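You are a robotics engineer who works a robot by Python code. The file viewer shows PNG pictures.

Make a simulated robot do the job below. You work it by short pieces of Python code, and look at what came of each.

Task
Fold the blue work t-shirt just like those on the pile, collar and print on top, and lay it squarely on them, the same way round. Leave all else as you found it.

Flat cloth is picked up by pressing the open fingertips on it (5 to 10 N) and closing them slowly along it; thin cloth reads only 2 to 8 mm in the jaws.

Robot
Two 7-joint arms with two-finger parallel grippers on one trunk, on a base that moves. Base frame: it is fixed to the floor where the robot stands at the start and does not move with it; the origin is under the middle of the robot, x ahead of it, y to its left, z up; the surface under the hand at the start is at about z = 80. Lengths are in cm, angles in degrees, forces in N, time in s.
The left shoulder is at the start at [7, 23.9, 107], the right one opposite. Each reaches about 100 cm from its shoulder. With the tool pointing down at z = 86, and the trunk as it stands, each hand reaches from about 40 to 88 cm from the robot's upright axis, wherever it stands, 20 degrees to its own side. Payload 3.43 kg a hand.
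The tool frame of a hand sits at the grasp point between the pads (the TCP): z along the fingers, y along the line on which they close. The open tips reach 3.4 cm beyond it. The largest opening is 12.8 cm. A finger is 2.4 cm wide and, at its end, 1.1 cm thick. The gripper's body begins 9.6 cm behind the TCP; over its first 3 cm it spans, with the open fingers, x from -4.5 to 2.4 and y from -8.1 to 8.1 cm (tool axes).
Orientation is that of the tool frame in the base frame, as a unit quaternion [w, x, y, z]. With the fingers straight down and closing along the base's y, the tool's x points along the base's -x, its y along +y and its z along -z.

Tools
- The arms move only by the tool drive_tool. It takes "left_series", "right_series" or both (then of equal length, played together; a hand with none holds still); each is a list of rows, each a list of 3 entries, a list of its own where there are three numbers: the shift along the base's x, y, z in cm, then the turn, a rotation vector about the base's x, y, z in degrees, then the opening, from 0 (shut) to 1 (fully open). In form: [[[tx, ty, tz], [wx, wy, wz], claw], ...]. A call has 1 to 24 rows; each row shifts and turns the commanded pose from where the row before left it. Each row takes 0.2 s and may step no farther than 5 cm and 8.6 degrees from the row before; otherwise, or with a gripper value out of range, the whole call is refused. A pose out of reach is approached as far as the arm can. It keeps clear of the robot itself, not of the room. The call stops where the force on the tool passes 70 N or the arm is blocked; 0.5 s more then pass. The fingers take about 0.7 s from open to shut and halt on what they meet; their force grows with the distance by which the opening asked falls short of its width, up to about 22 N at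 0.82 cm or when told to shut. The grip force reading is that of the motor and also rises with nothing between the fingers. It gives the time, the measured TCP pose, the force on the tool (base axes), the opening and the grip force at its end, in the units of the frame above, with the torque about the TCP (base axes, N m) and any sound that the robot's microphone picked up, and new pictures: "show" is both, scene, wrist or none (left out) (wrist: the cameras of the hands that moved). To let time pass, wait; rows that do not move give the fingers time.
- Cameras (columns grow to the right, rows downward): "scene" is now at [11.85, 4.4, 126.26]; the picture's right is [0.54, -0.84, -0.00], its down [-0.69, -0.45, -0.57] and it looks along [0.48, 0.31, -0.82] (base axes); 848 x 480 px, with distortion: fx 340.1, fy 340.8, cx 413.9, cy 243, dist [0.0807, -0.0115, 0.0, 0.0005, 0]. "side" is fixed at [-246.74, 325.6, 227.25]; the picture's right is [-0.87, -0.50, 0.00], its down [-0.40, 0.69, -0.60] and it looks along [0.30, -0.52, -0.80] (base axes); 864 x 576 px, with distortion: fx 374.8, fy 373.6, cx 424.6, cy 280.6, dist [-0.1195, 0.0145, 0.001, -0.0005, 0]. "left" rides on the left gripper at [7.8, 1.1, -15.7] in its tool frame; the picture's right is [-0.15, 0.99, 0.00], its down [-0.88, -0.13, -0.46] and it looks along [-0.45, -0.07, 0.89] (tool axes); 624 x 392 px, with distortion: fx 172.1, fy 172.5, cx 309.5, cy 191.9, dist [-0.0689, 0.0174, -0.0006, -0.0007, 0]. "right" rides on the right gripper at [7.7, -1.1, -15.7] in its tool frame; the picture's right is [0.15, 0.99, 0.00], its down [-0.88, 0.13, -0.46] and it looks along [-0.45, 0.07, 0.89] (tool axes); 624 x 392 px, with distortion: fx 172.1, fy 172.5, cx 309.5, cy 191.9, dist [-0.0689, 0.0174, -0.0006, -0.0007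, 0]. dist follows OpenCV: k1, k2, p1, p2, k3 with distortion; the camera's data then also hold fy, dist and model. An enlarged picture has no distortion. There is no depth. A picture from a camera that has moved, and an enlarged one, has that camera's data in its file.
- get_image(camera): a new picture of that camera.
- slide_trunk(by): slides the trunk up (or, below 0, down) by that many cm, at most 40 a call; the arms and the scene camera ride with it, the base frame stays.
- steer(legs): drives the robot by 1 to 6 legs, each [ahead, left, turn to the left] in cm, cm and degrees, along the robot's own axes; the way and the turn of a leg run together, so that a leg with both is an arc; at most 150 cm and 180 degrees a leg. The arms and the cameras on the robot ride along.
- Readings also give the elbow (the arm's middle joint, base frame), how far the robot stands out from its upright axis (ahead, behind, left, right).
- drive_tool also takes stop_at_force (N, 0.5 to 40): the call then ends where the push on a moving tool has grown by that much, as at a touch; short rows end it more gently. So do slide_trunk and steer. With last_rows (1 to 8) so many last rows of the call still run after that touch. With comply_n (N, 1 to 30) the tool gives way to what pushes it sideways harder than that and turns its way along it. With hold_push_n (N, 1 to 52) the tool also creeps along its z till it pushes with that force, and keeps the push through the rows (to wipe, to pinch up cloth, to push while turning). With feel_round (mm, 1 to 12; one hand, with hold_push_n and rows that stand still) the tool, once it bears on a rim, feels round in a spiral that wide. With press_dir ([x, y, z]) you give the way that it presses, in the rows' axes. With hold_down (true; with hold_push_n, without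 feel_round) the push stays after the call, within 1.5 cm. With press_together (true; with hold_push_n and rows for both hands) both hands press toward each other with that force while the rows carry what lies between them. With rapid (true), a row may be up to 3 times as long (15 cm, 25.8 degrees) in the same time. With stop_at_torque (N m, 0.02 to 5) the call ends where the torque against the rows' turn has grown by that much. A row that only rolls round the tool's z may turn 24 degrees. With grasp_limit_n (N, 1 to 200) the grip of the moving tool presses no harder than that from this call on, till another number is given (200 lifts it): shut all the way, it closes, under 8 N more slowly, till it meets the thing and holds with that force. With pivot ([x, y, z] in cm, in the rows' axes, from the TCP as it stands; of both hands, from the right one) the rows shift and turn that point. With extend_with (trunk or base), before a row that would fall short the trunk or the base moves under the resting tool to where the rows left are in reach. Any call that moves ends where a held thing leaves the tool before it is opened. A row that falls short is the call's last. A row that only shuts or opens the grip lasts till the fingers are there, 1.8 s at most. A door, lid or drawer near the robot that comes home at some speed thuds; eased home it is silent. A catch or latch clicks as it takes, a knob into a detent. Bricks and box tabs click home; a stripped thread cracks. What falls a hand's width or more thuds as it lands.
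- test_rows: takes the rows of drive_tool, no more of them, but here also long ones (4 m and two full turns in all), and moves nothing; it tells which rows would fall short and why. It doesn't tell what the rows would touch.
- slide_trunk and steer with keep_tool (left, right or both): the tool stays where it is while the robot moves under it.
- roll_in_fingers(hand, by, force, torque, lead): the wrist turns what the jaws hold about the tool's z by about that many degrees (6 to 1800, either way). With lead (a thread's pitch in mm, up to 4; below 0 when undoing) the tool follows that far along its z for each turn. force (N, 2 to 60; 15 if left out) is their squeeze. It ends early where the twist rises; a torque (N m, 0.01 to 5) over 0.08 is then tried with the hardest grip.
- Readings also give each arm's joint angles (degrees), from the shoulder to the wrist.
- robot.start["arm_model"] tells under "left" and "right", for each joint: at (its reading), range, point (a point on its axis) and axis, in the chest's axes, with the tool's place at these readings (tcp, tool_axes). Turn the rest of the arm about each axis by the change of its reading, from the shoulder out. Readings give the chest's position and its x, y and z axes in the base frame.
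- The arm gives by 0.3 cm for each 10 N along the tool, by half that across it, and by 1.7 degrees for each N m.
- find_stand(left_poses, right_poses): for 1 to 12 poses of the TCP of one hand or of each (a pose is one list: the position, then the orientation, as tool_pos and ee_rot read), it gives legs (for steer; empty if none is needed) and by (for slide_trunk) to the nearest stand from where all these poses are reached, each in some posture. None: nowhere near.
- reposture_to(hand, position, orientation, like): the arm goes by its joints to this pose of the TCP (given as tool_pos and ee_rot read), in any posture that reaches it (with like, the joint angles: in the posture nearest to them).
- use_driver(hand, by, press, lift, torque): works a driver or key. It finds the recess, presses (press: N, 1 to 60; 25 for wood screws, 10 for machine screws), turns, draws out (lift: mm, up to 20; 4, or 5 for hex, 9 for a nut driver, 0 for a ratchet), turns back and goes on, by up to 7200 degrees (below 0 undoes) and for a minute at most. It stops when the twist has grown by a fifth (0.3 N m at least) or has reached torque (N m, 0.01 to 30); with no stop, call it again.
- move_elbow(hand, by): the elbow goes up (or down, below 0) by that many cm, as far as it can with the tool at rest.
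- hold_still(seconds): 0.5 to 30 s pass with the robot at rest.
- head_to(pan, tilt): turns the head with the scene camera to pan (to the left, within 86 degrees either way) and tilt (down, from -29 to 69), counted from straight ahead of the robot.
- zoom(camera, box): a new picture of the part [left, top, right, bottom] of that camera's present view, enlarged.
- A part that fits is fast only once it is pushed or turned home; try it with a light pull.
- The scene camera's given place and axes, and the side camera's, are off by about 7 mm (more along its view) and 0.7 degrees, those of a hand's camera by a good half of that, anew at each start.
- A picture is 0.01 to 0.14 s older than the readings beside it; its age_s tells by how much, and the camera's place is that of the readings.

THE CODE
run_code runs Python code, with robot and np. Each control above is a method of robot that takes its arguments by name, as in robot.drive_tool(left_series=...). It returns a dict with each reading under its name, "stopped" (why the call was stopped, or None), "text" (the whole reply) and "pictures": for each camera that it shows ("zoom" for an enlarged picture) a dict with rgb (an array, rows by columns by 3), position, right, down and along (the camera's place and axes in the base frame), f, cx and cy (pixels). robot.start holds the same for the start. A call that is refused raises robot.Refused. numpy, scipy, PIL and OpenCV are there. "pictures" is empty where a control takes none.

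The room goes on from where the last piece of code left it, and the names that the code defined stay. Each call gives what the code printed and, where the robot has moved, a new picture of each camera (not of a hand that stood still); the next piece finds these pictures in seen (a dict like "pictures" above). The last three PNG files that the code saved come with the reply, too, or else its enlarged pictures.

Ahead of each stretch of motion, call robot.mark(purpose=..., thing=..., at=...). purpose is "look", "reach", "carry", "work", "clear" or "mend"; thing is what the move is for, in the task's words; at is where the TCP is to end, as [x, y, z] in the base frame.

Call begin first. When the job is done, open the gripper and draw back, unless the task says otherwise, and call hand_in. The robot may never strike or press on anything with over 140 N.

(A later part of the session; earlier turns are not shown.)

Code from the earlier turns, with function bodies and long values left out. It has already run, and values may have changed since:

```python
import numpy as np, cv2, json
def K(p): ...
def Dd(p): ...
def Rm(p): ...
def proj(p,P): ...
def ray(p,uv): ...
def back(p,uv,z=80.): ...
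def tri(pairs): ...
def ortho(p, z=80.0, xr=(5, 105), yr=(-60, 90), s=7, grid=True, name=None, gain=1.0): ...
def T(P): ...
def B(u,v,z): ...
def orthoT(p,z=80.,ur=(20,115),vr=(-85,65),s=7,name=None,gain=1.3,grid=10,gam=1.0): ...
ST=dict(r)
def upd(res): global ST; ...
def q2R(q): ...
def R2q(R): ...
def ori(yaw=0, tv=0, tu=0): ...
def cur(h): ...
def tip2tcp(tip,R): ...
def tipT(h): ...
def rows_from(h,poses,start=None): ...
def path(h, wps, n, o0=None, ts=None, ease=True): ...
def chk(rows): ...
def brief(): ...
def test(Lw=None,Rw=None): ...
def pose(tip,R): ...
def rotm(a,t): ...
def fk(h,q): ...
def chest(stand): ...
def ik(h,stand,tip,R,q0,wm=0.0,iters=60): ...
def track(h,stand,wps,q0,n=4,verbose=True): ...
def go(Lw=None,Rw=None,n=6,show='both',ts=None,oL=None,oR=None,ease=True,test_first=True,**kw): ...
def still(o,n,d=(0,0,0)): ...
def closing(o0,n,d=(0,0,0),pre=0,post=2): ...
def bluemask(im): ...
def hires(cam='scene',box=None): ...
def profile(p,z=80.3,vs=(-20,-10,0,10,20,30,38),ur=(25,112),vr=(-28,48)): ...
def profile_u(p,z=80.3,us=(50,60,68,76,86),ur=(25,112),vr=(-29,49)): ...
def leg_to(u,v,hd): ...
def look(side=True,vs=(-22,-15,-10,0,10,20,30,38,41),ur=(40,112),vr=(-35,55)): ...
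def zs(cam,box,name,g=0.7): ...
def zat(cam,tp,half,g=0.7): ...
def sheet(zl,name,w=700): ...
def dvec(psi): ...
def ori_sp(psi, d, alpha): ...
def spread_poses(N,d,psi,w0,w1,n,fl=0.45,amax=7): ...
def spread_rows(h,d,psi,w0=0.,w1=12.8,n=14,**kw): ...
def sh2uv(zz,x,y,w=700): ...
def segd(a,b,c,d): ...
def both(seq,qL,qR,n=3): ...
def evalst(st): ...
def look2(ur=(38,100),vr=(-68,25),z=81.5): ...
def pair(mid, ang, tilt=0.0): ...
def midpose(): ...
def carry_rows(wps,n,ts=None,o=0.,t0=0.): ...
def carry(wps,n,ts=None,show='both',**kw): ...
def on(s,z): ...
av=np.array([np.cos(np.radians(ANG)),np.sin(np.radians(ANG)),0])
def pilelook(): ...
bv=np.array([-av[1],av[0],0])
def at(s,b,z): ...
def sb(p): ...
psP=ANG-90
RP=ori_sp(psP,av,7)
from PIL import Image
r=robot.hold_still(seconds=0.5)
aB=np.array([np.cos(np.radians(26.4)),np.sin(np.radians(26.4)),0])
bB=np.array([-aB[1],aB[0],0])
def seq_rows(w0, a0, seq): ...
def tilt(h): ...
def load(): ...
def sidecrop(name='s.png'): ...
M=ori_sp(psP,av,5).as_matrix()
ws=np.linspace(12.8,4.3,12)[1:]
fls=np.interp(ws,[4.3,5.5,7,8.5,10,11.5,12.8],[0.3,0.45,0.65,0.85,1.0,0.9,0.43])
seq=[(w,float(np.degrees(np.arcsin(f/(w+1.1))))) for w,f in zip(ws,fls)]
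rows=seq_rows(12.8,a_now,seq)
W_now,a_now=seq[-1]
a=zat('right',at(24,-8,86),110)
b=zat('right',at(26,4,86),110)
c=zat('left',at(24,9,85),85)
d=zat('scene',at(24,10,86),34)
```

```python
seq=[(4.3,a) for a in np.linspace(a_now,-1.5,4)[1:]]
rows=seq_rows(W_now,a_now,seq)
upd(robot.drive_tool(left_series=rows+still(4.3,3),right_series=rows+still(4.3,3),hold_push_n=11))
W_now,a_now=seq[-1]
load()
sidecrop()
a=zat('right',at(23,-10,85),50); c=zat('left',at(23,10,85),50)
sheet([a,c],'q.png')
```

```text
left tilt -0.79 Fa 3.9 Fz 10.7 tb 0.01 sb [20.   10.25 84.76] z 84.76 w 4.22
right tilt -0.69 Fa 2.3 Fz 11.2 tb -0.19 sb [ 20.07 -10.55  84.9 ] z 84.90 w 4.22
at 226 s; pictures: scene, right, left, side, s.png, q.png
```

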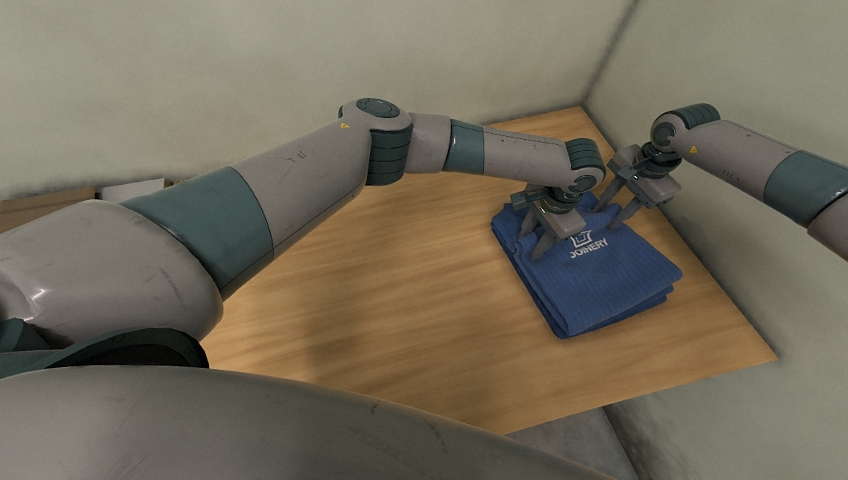

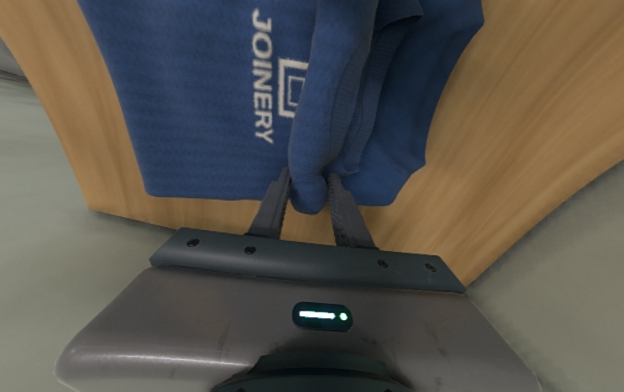

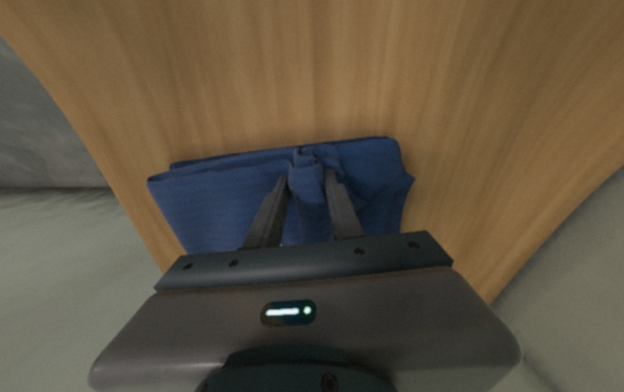

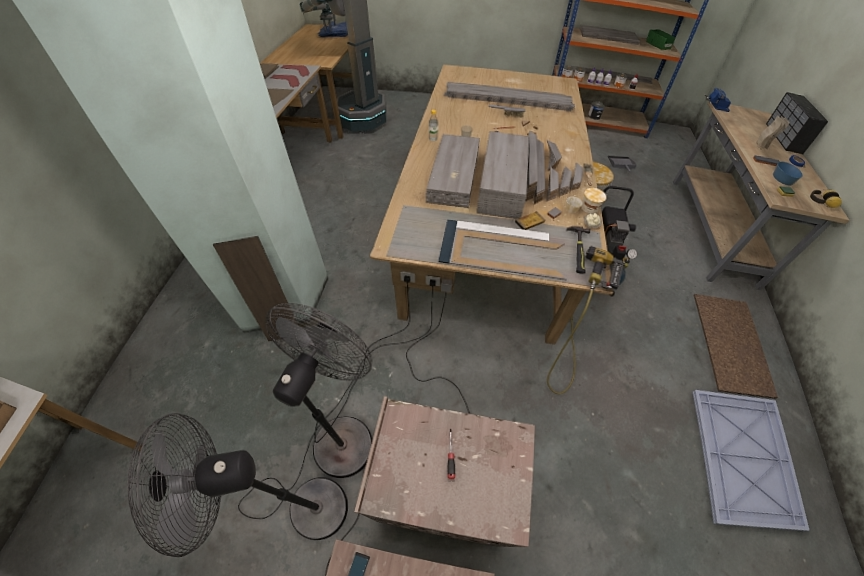

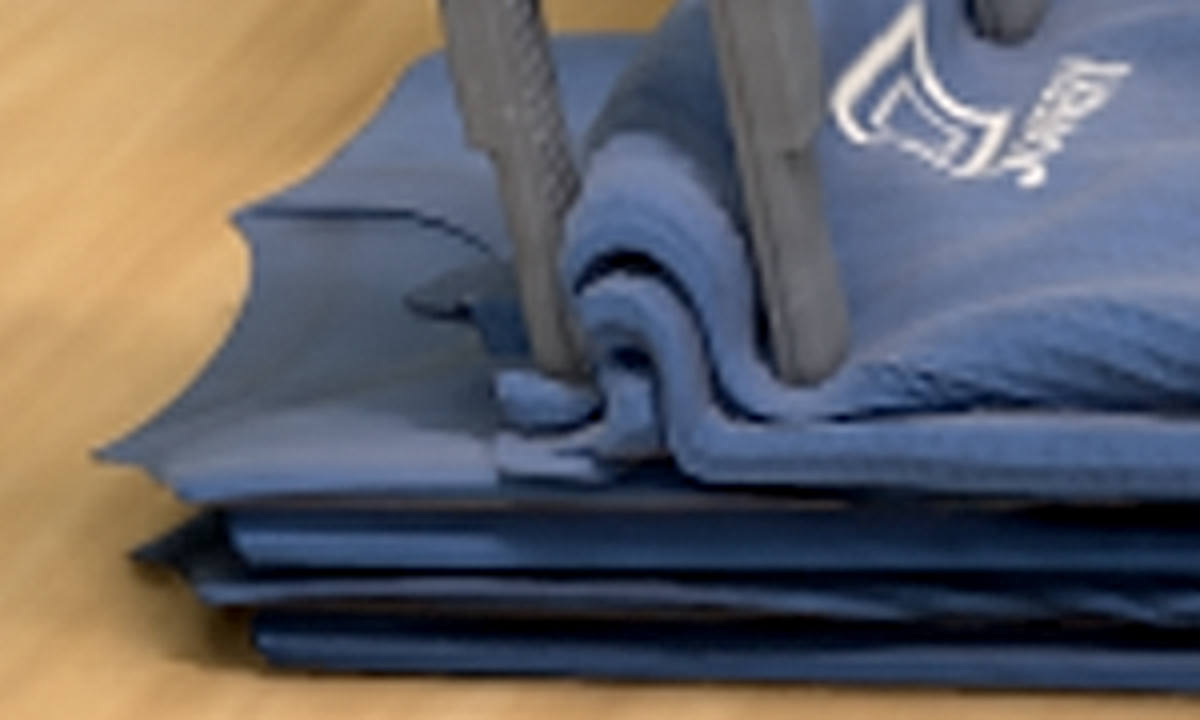

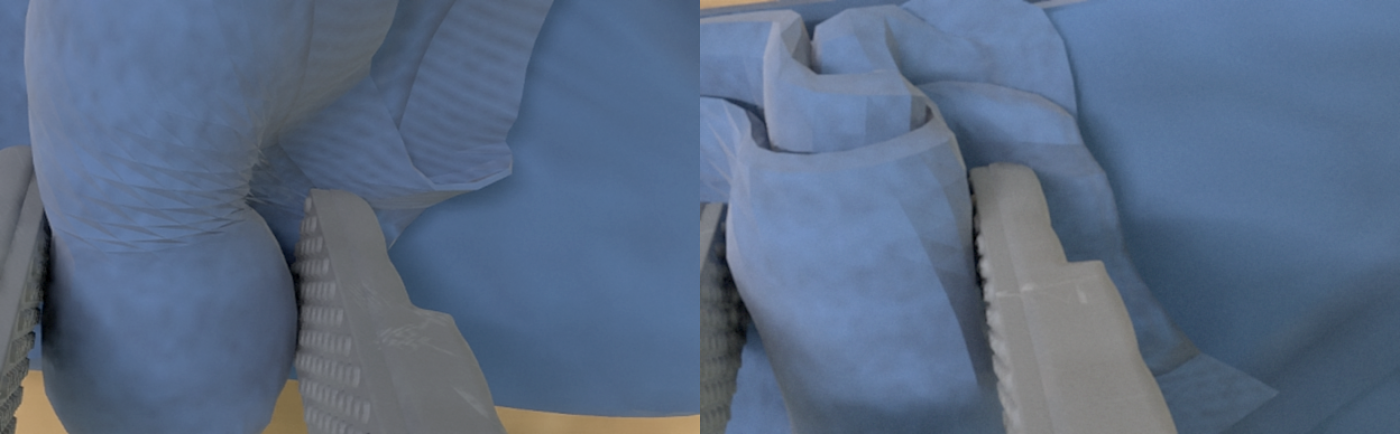

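```python
ws=np.linspace(4.3,8.3,9)[1:]
seq=[(w,float(np.degrees(np.arcsin(-0.2/(w+1.1))))) for w in ws]
rows=seq_rows(W_now,a_now,seq)
upd(robot.drive_tool(left_series=rows,right_series=rows,hold_push_n=11))
W_now,a_now=seq[-1]
load()
sidecrop()
a=zat('right',at(24,-8,86),110); b=zat('right',at(26,4,86),110); c=zat('left',at(24,9,85),85); d=zat('scene',at(24,10,86),34)
sheet([a,b,c,d],'q.png')
```

```text
left tilt -1.82 Fa -0.0 Fz 9.9 tb 0.61 sb [21.54 10.2  84.52] z 84.52 w 8.25
right tilt -2.00 Fa -2.2 Fz 10.4 tb 0.51 sb [ 21.58 -10.6   84.54] z 84.54 w 8.32
at 228 s; pictures: scene, right, left, side, s.png, q.png
```

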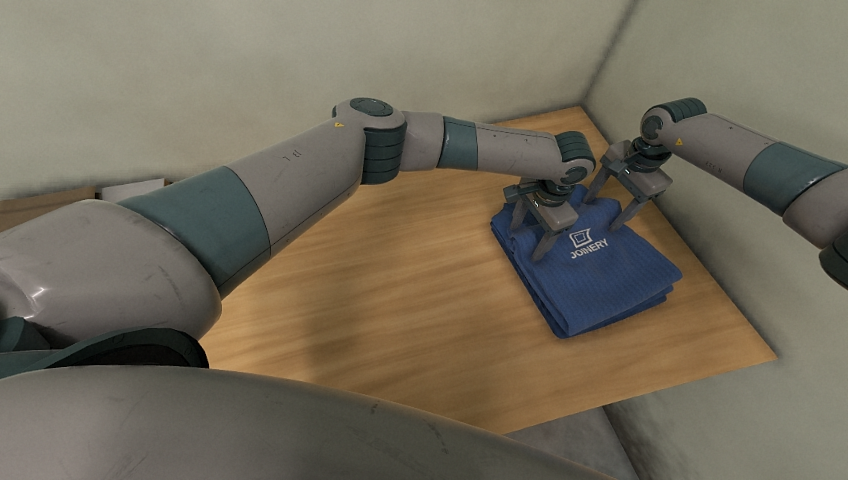

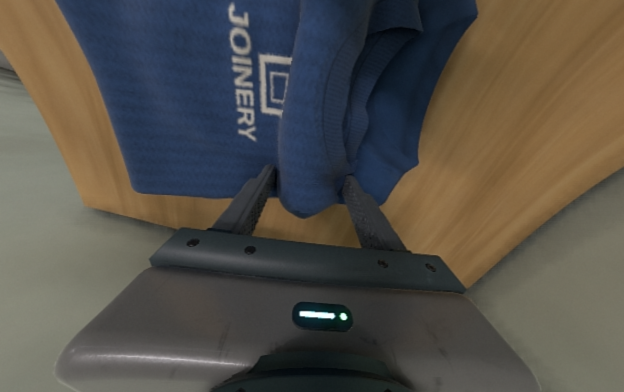

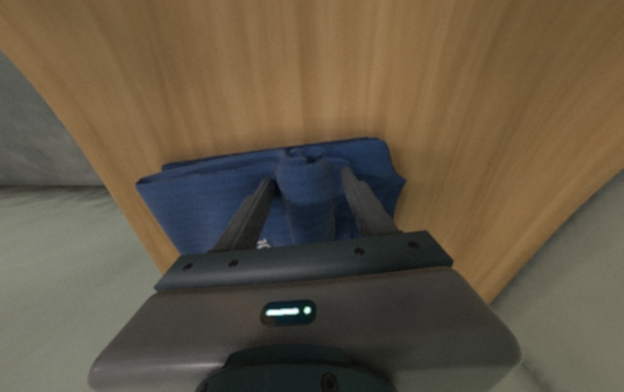

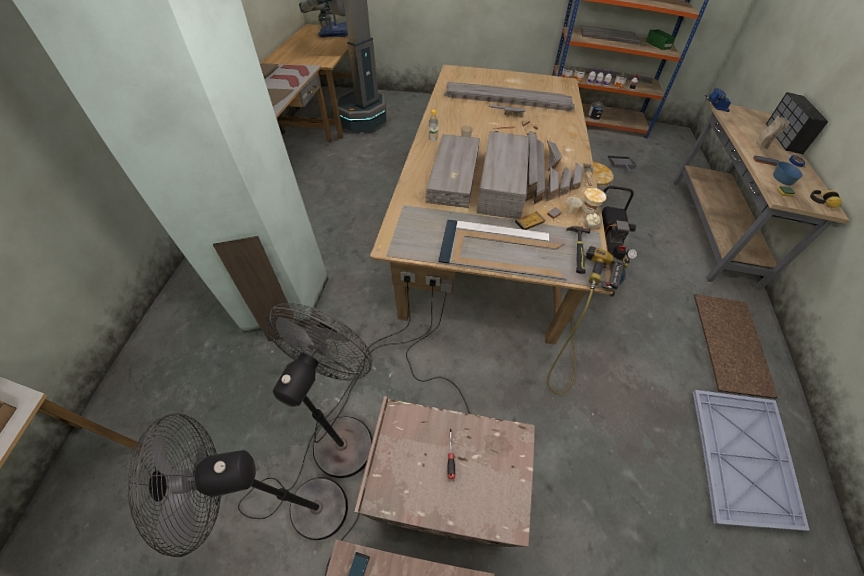

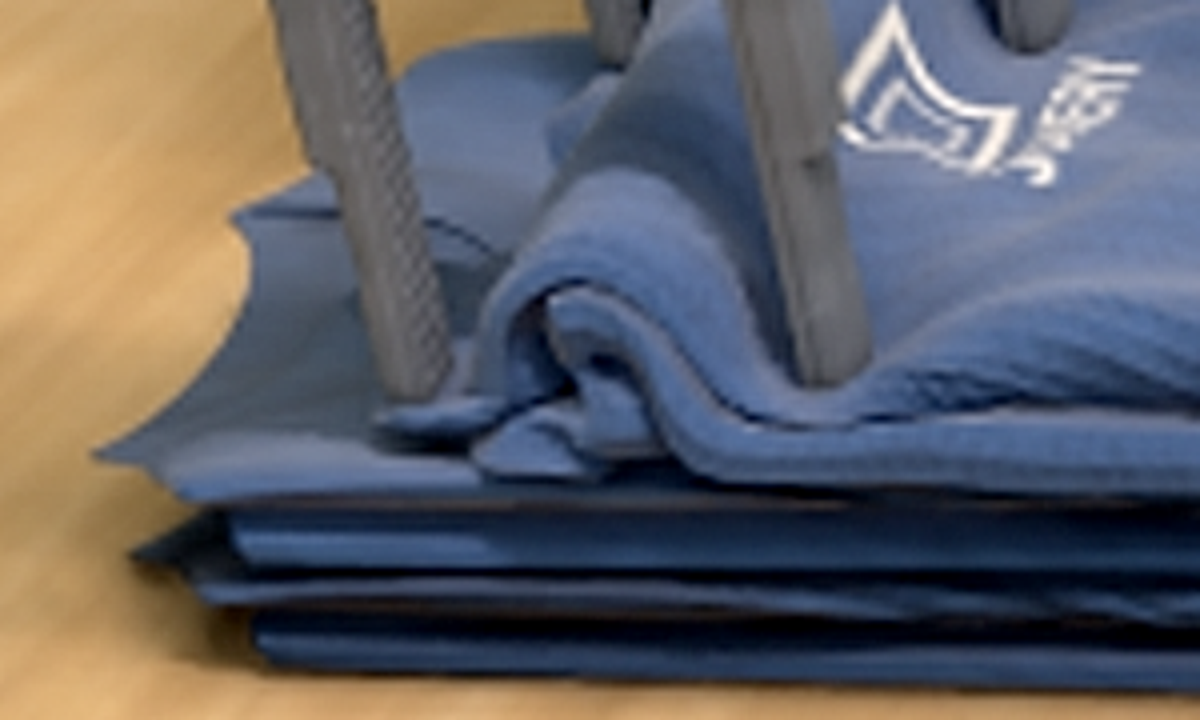

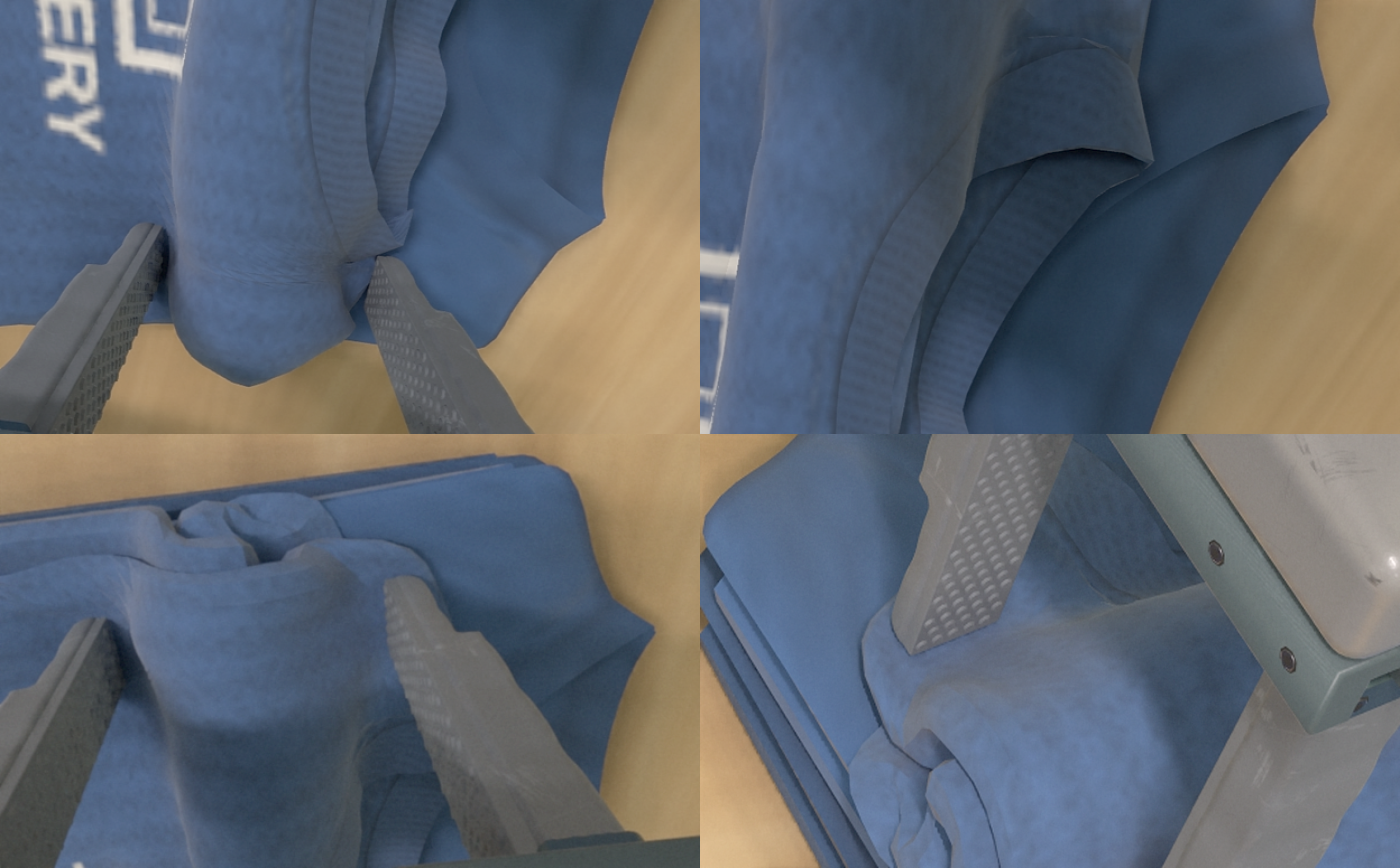

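```python
def seq_rows2(w0,a0,seq):
    # seq of (rear finger shift along av from the start, w, alpha[, dz])
    def pose(ds,w,a,dz=0):
        R=ori_sp(psP,av,a); M=R.as_matrix(); y=M[:,1]*np.sign(M[:,1]@aB)
        return ds*aB+np.array([0,0,dz])+(w/2+0.55)*y-3.4*M[:,2],R
    p,R=pose(0,w0,a0); rows=[]
    for e in seq:
        q,S=pose(*e)
        rows.append([[float(x) for x in q-p],[float(x) for x in np.degrees((S*R.inv()).as_rotvec())],float(e[1]/12.8)])
        p,R=q,S
    return rows
al=lambda f,w: float(np.degrees(np.arcsin(f/(w+1.1))))
robot.mark(purpose='mend',thing='blue work t-shirt: top half slid back to bare the bunched hem',at=list(B(*at(18,10.3,88.4))))
seq=[(0,8.3,al(0.25,8.3)),(-0.2,8.5,al(0.6,8.5))]+[(-(w-8.3),w,al(0.65,w)) for w in np.linspace(8.5,12.8,8)[1:]]
rows=seq_rows2(W_now,a_now,seq)
print(robot.test_rows(left_series=rows,right_series=rows)['text'][:300])
upd(robot.drive_tool(left_series=rows,right_series=rows,hold_push_n=4))
_,W_now,a_now=seq[-1]
load()
def sidecrop(name='s.png'):
    acc=[robot.zoom(camera='side',box=[324,26,340,37])['pictures']['zoom']['rgb'].astype(float) for i in range(3)]
    m=np.mean(acc,0); crop=m[160:385,217:667]
    crop=np.clip((crop/255)**0.7*255*1.5-40,0,255).astype(np.uint8)
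    Image.fromarray(crop).resize((1350,675),Image.BICUBIC).save(name)
sidecrop()
a=zat('right',at(23,-8,86),110); b=zat('scene',at(14,0,85),100); c=zat('left',at(23,9,85),85); d=zat('scene',at(23,10,86),34)
sheet([a,b,c,d],'q.png')
```

```text
every row is in reach
left tilt 2.63 Fa 3.4 Fz 4.6 tb 0.25 sb [19.71 10.26 85.09] z 85.09 w 12.73
right tilt 2.46 Fa 3.4 Fz 4.3 tb 0.31 sb [ 19.69 -10.57  85.08] z 85.08 w 12.73
at 231 s; pictures: scene, right, left, side, s.png, q.png
```

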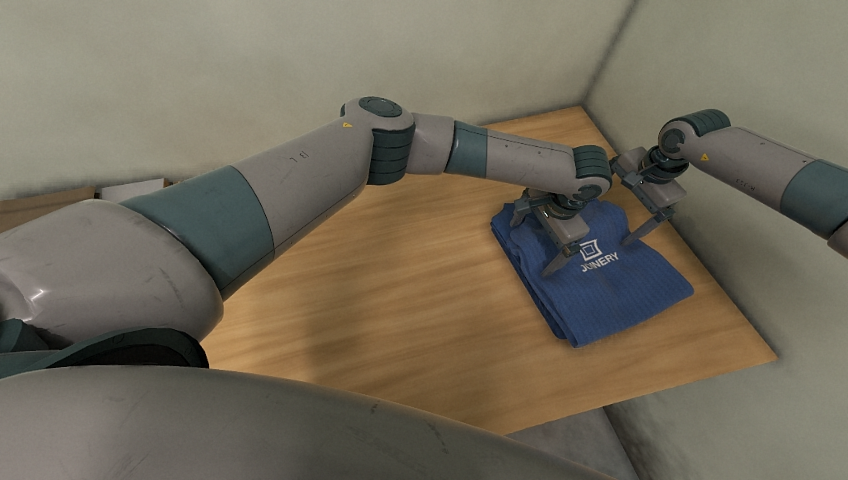

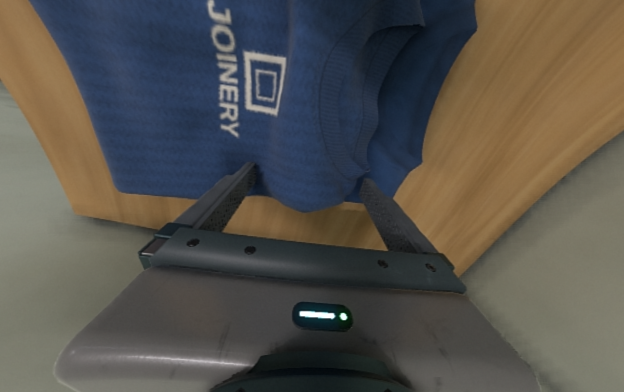

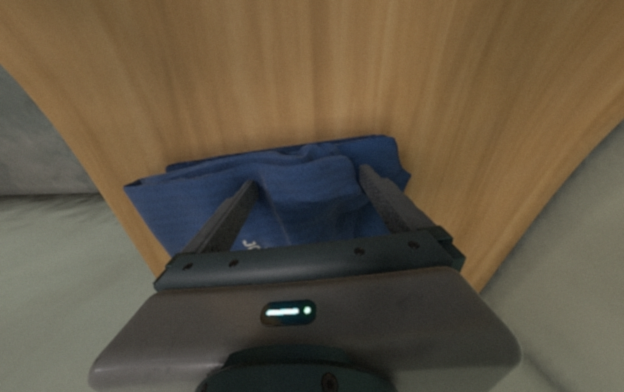

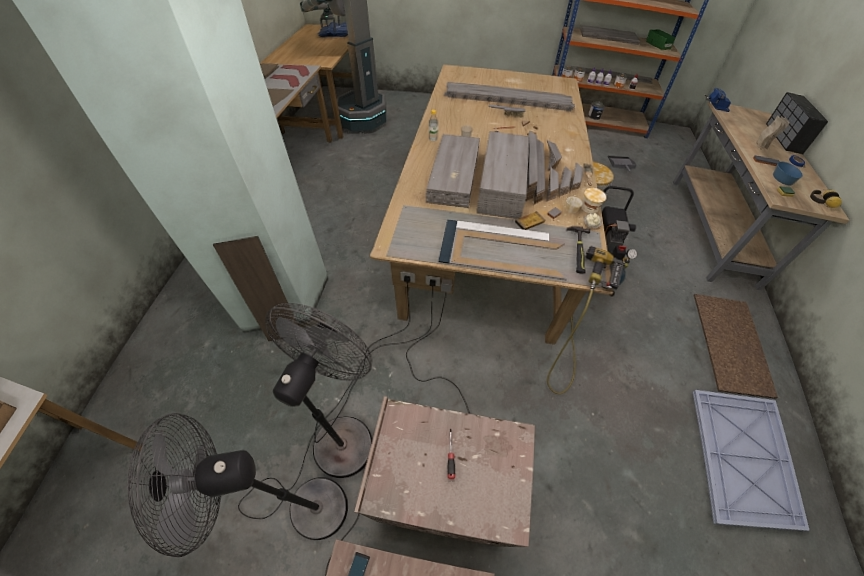

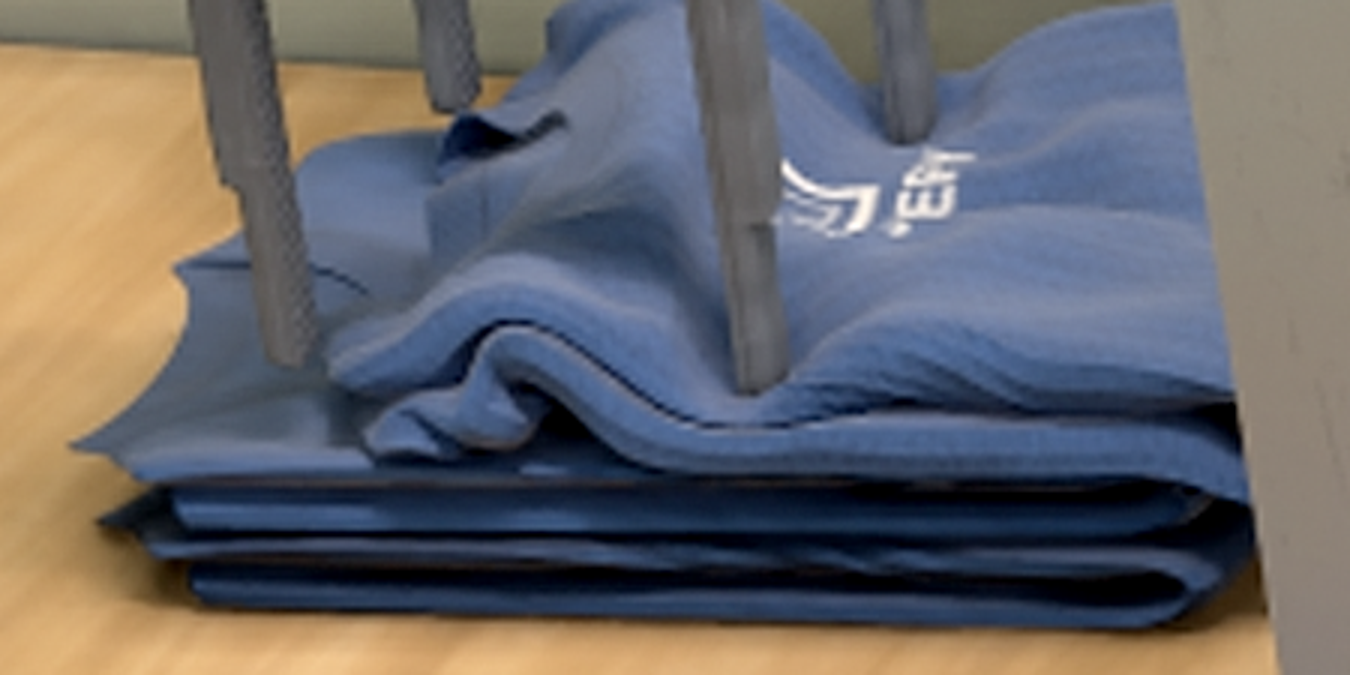

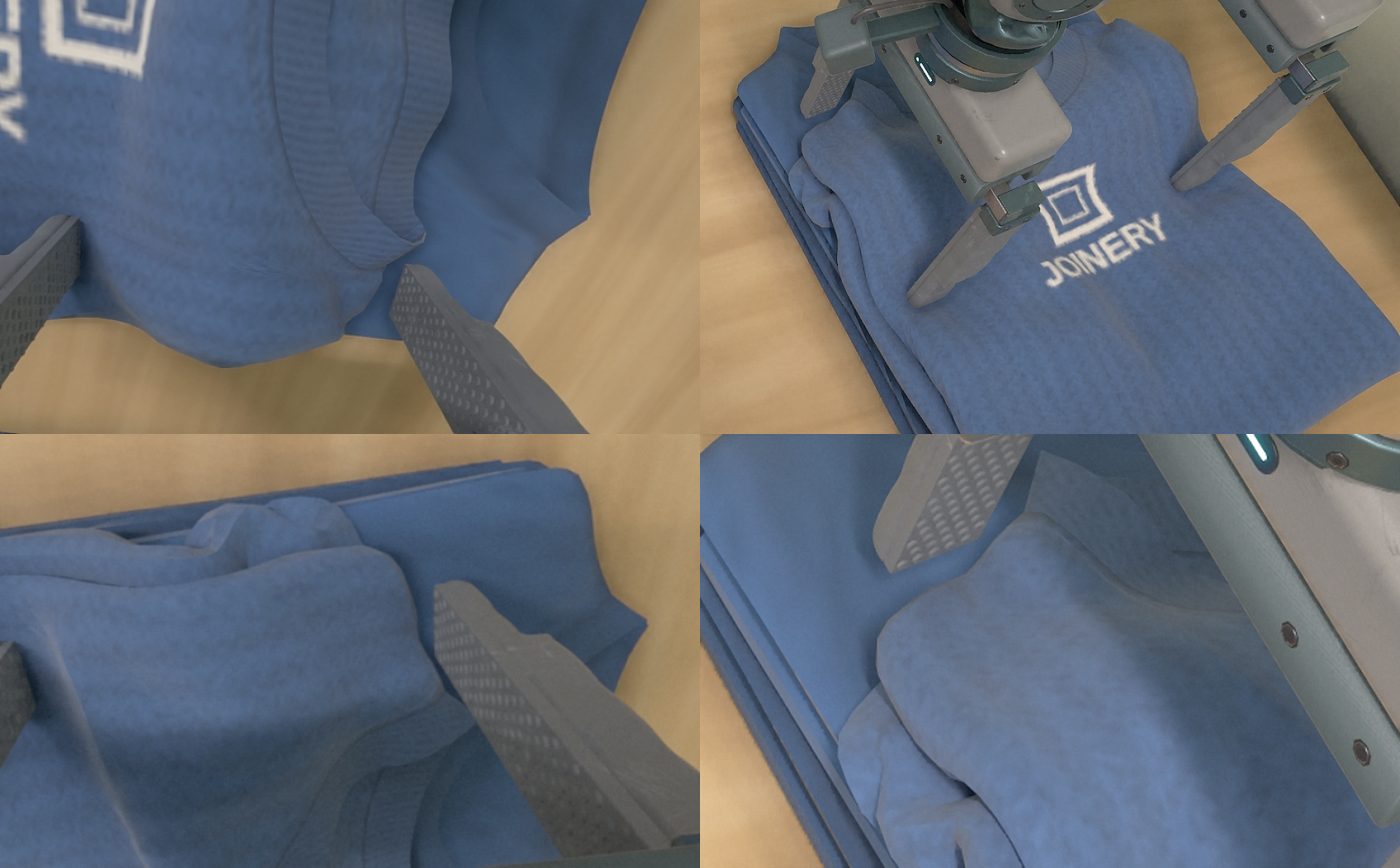

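```python
robot.mark(purpose='mend',thing='blue work t-shirt: drawn back till the collar end lies flat',at=list(B(*at(16,10.3,89))))
dss=np.linspace(0,-3.8,7)[1:]; fl=[1.2,1.7,1.8,1.8,1.8,1.8]
seq=[(d,12.8,al(f,12.8)) for d,f in zip(dss,fl)]
rows=seq_rows2(W_now,a_now,seq)
print(robot.test_rows(left_series=rows,right_series=rows)['text'][:300])
upd(robot.drive_tool(left_series=rows,right_series=rows,hold_push_n=4.5))
_,W_now,a_now=seq[-1]
load(); brief()
sidecrop()
a=zat('right',at(21,-8,86),110); b=zat('scene',at(12,0,85),110); c=zat('left',at(21,9,85),85); d=zat('scene',at(21,10,86),34)
sheet([a,b,c,d],'q.png')
```

```text
every row is in reach
left tilt 7.02 Fa 6.6 Fz 9.7 tb 0.60 sb [16.   10.21 85.56] z 85.56 w 12.65
right tilt 6.90 Fa 5.3 Fz 9.2 tb 0.50 sb [ 15.97 -10.54  85.56] z 85.56 w 12.65
left tip [ 59.62 -36.16  85.56] F [5.6, 3.6, 9.7] w 12.65 gf 0.0 elb [ 67.2   -5.18 120.3 ] q [68.3, -9.7, -99.5, 72.5, 64.6, -82.2, 34.3]
right tip [ 62.48 -56.71  85.56] F [4.7, 2.4, 9.2] w 12.65 gf 0.0 elb [ 26.57 -58.26 122.5 ] q [64.1, 46.0, -84.4, 81.9, -106.3, 67.5, -90.2]
stopped None t 232.4 base [17.69, 11.72, -11.2] chest [18.58, 11.27, 136.19]
at 232 s; pictures: scene, right, left, side, s.png, q.png
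```

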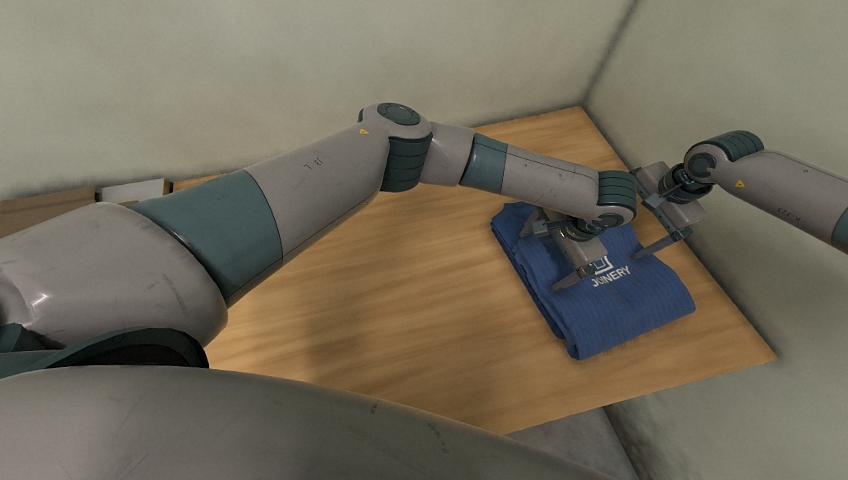

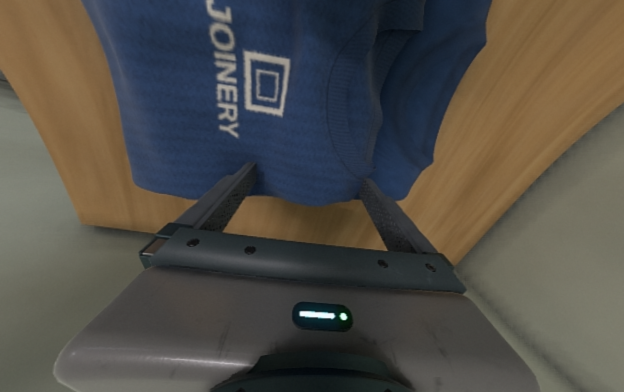

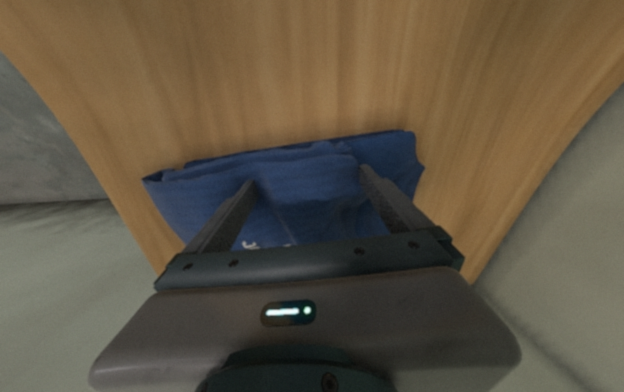

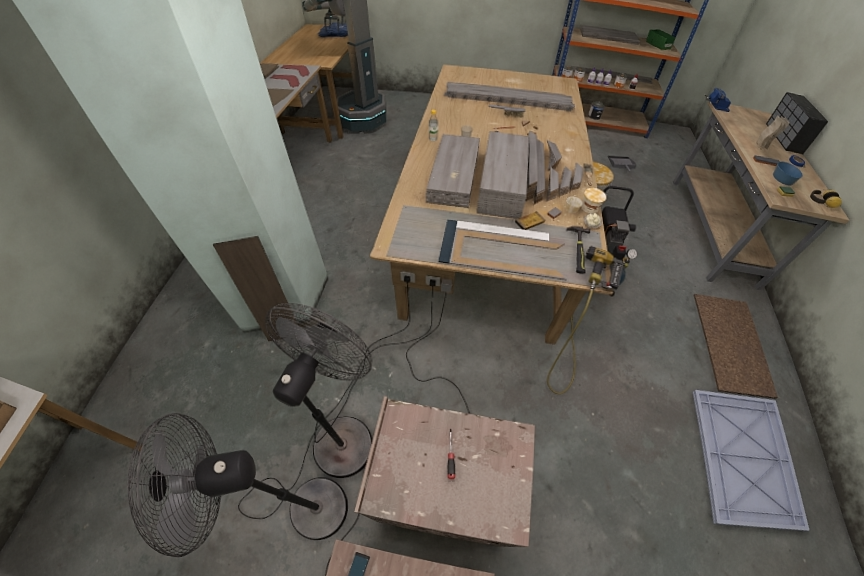

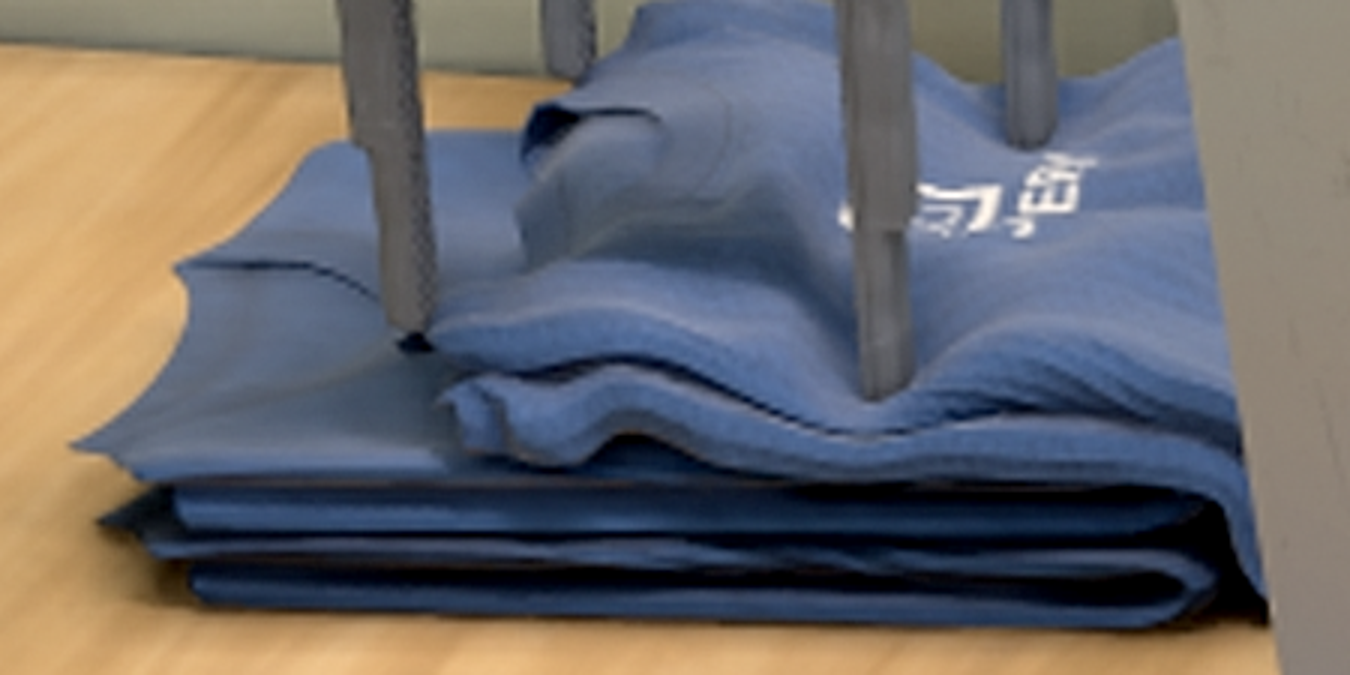

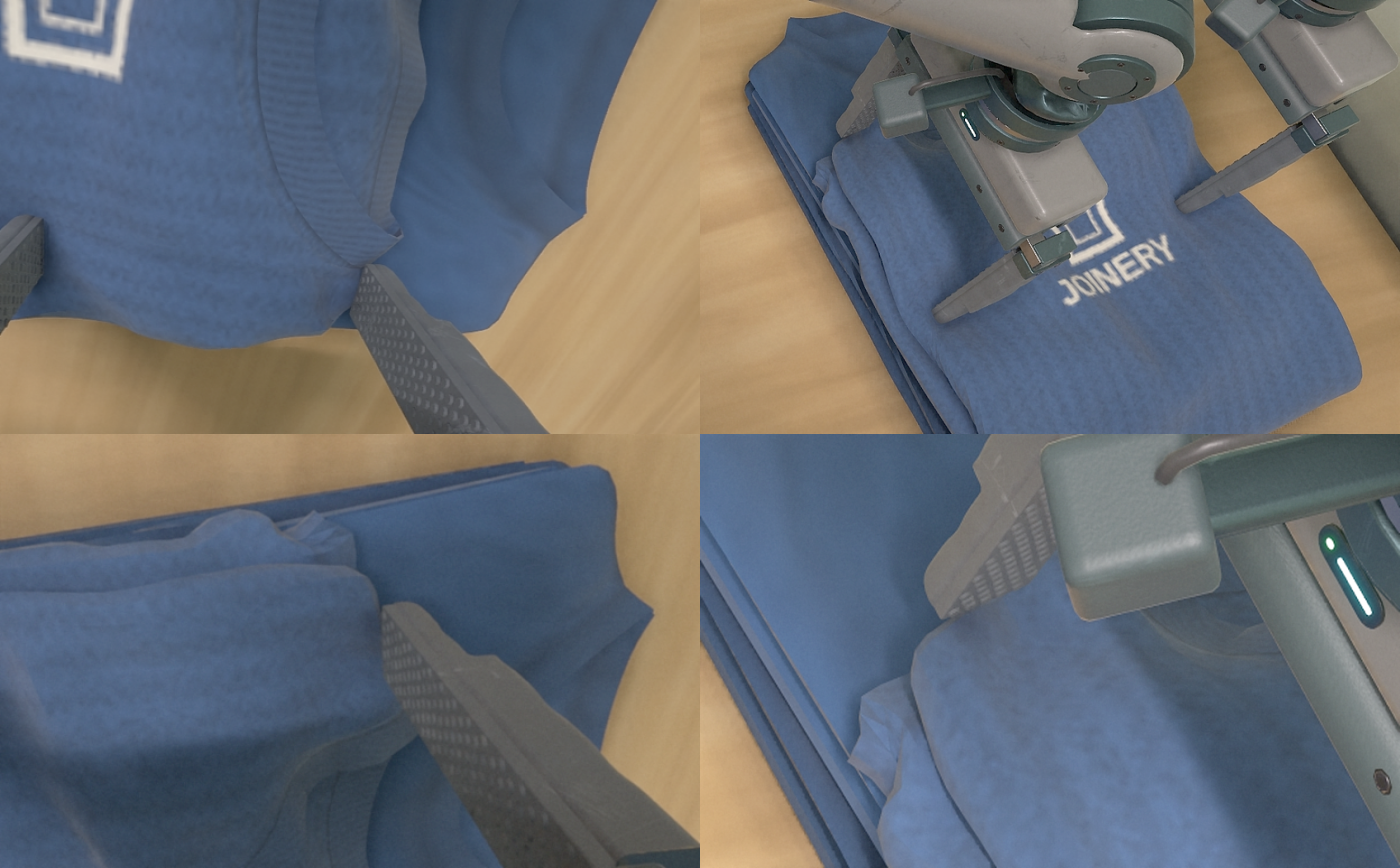

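```python
robot.mark(purpose='mend',thing='blue work t-shirt: fingers set on the flattened collar end',at=list(B(*at(15,10.3,88.2))))
R4=ori_sp(psP,av,4); R0=ori_sp(psP,av,-0.3)
def wp(b): return [(at(16,b,88.6),R4,12.6),(at(15.1,b,89.0),R0,7.8),(at(15.0,b,87.6),R0,7.6),(at(15.0,b,85.4),R0,7.6)]
go(wp(10.3),wp(-10.6),9)
upd(robot.drive_tool(left_series=still(7.6,5),right_series=still(7.6,5),hold_push_n=10))
W_now,a_now=7.6,-0.3
load()
sidecrop()
a=zat('right',at(21,-8,86),110); b=zat('scene',at(12,0,85),110); c=zat('left',at(21,9,85),85); d=zat('scene',at(21,10,86),34)
sheet([a,b,c,d],'q.png')
```

```text
left tip [ 58.34 -36.17  85.13] F [0.3, 0.3, 2.4] w 7.62 gf 0.1 elb [ 67.39  -4.29 119.1 ] q [66.4, -8.4, -96.2, 71.4, 67.9, -80.9, 29.8]
right tip [ 61.29 -56.99  85.08] F [-0.9, 0.5, 4.5] w 7.62 gf 0.1 elb [ 28.69 -57.6  122.6 ] q [65.5, 43.3, -86.0, 78.2, -105.3, 73.6, -90.5]
stopped None t 234.7 base [17.69, 11.72, -11.2] chest [18.57, 11.14, 136.2]
left tilt 0.49 Fa 1.2 Fz 8.5 tb 0.16 sb [14.68 10.36 84.81] z 84.81 w 7.58
right tilt 0.35 Fa -1.1 Fz 8.8 tb 0.00 sb [ 14.76 -10.65  84.91] z 84.91 w 7.62
at 236 s; pictures: scene, right, left, side, s.png, q.png
```

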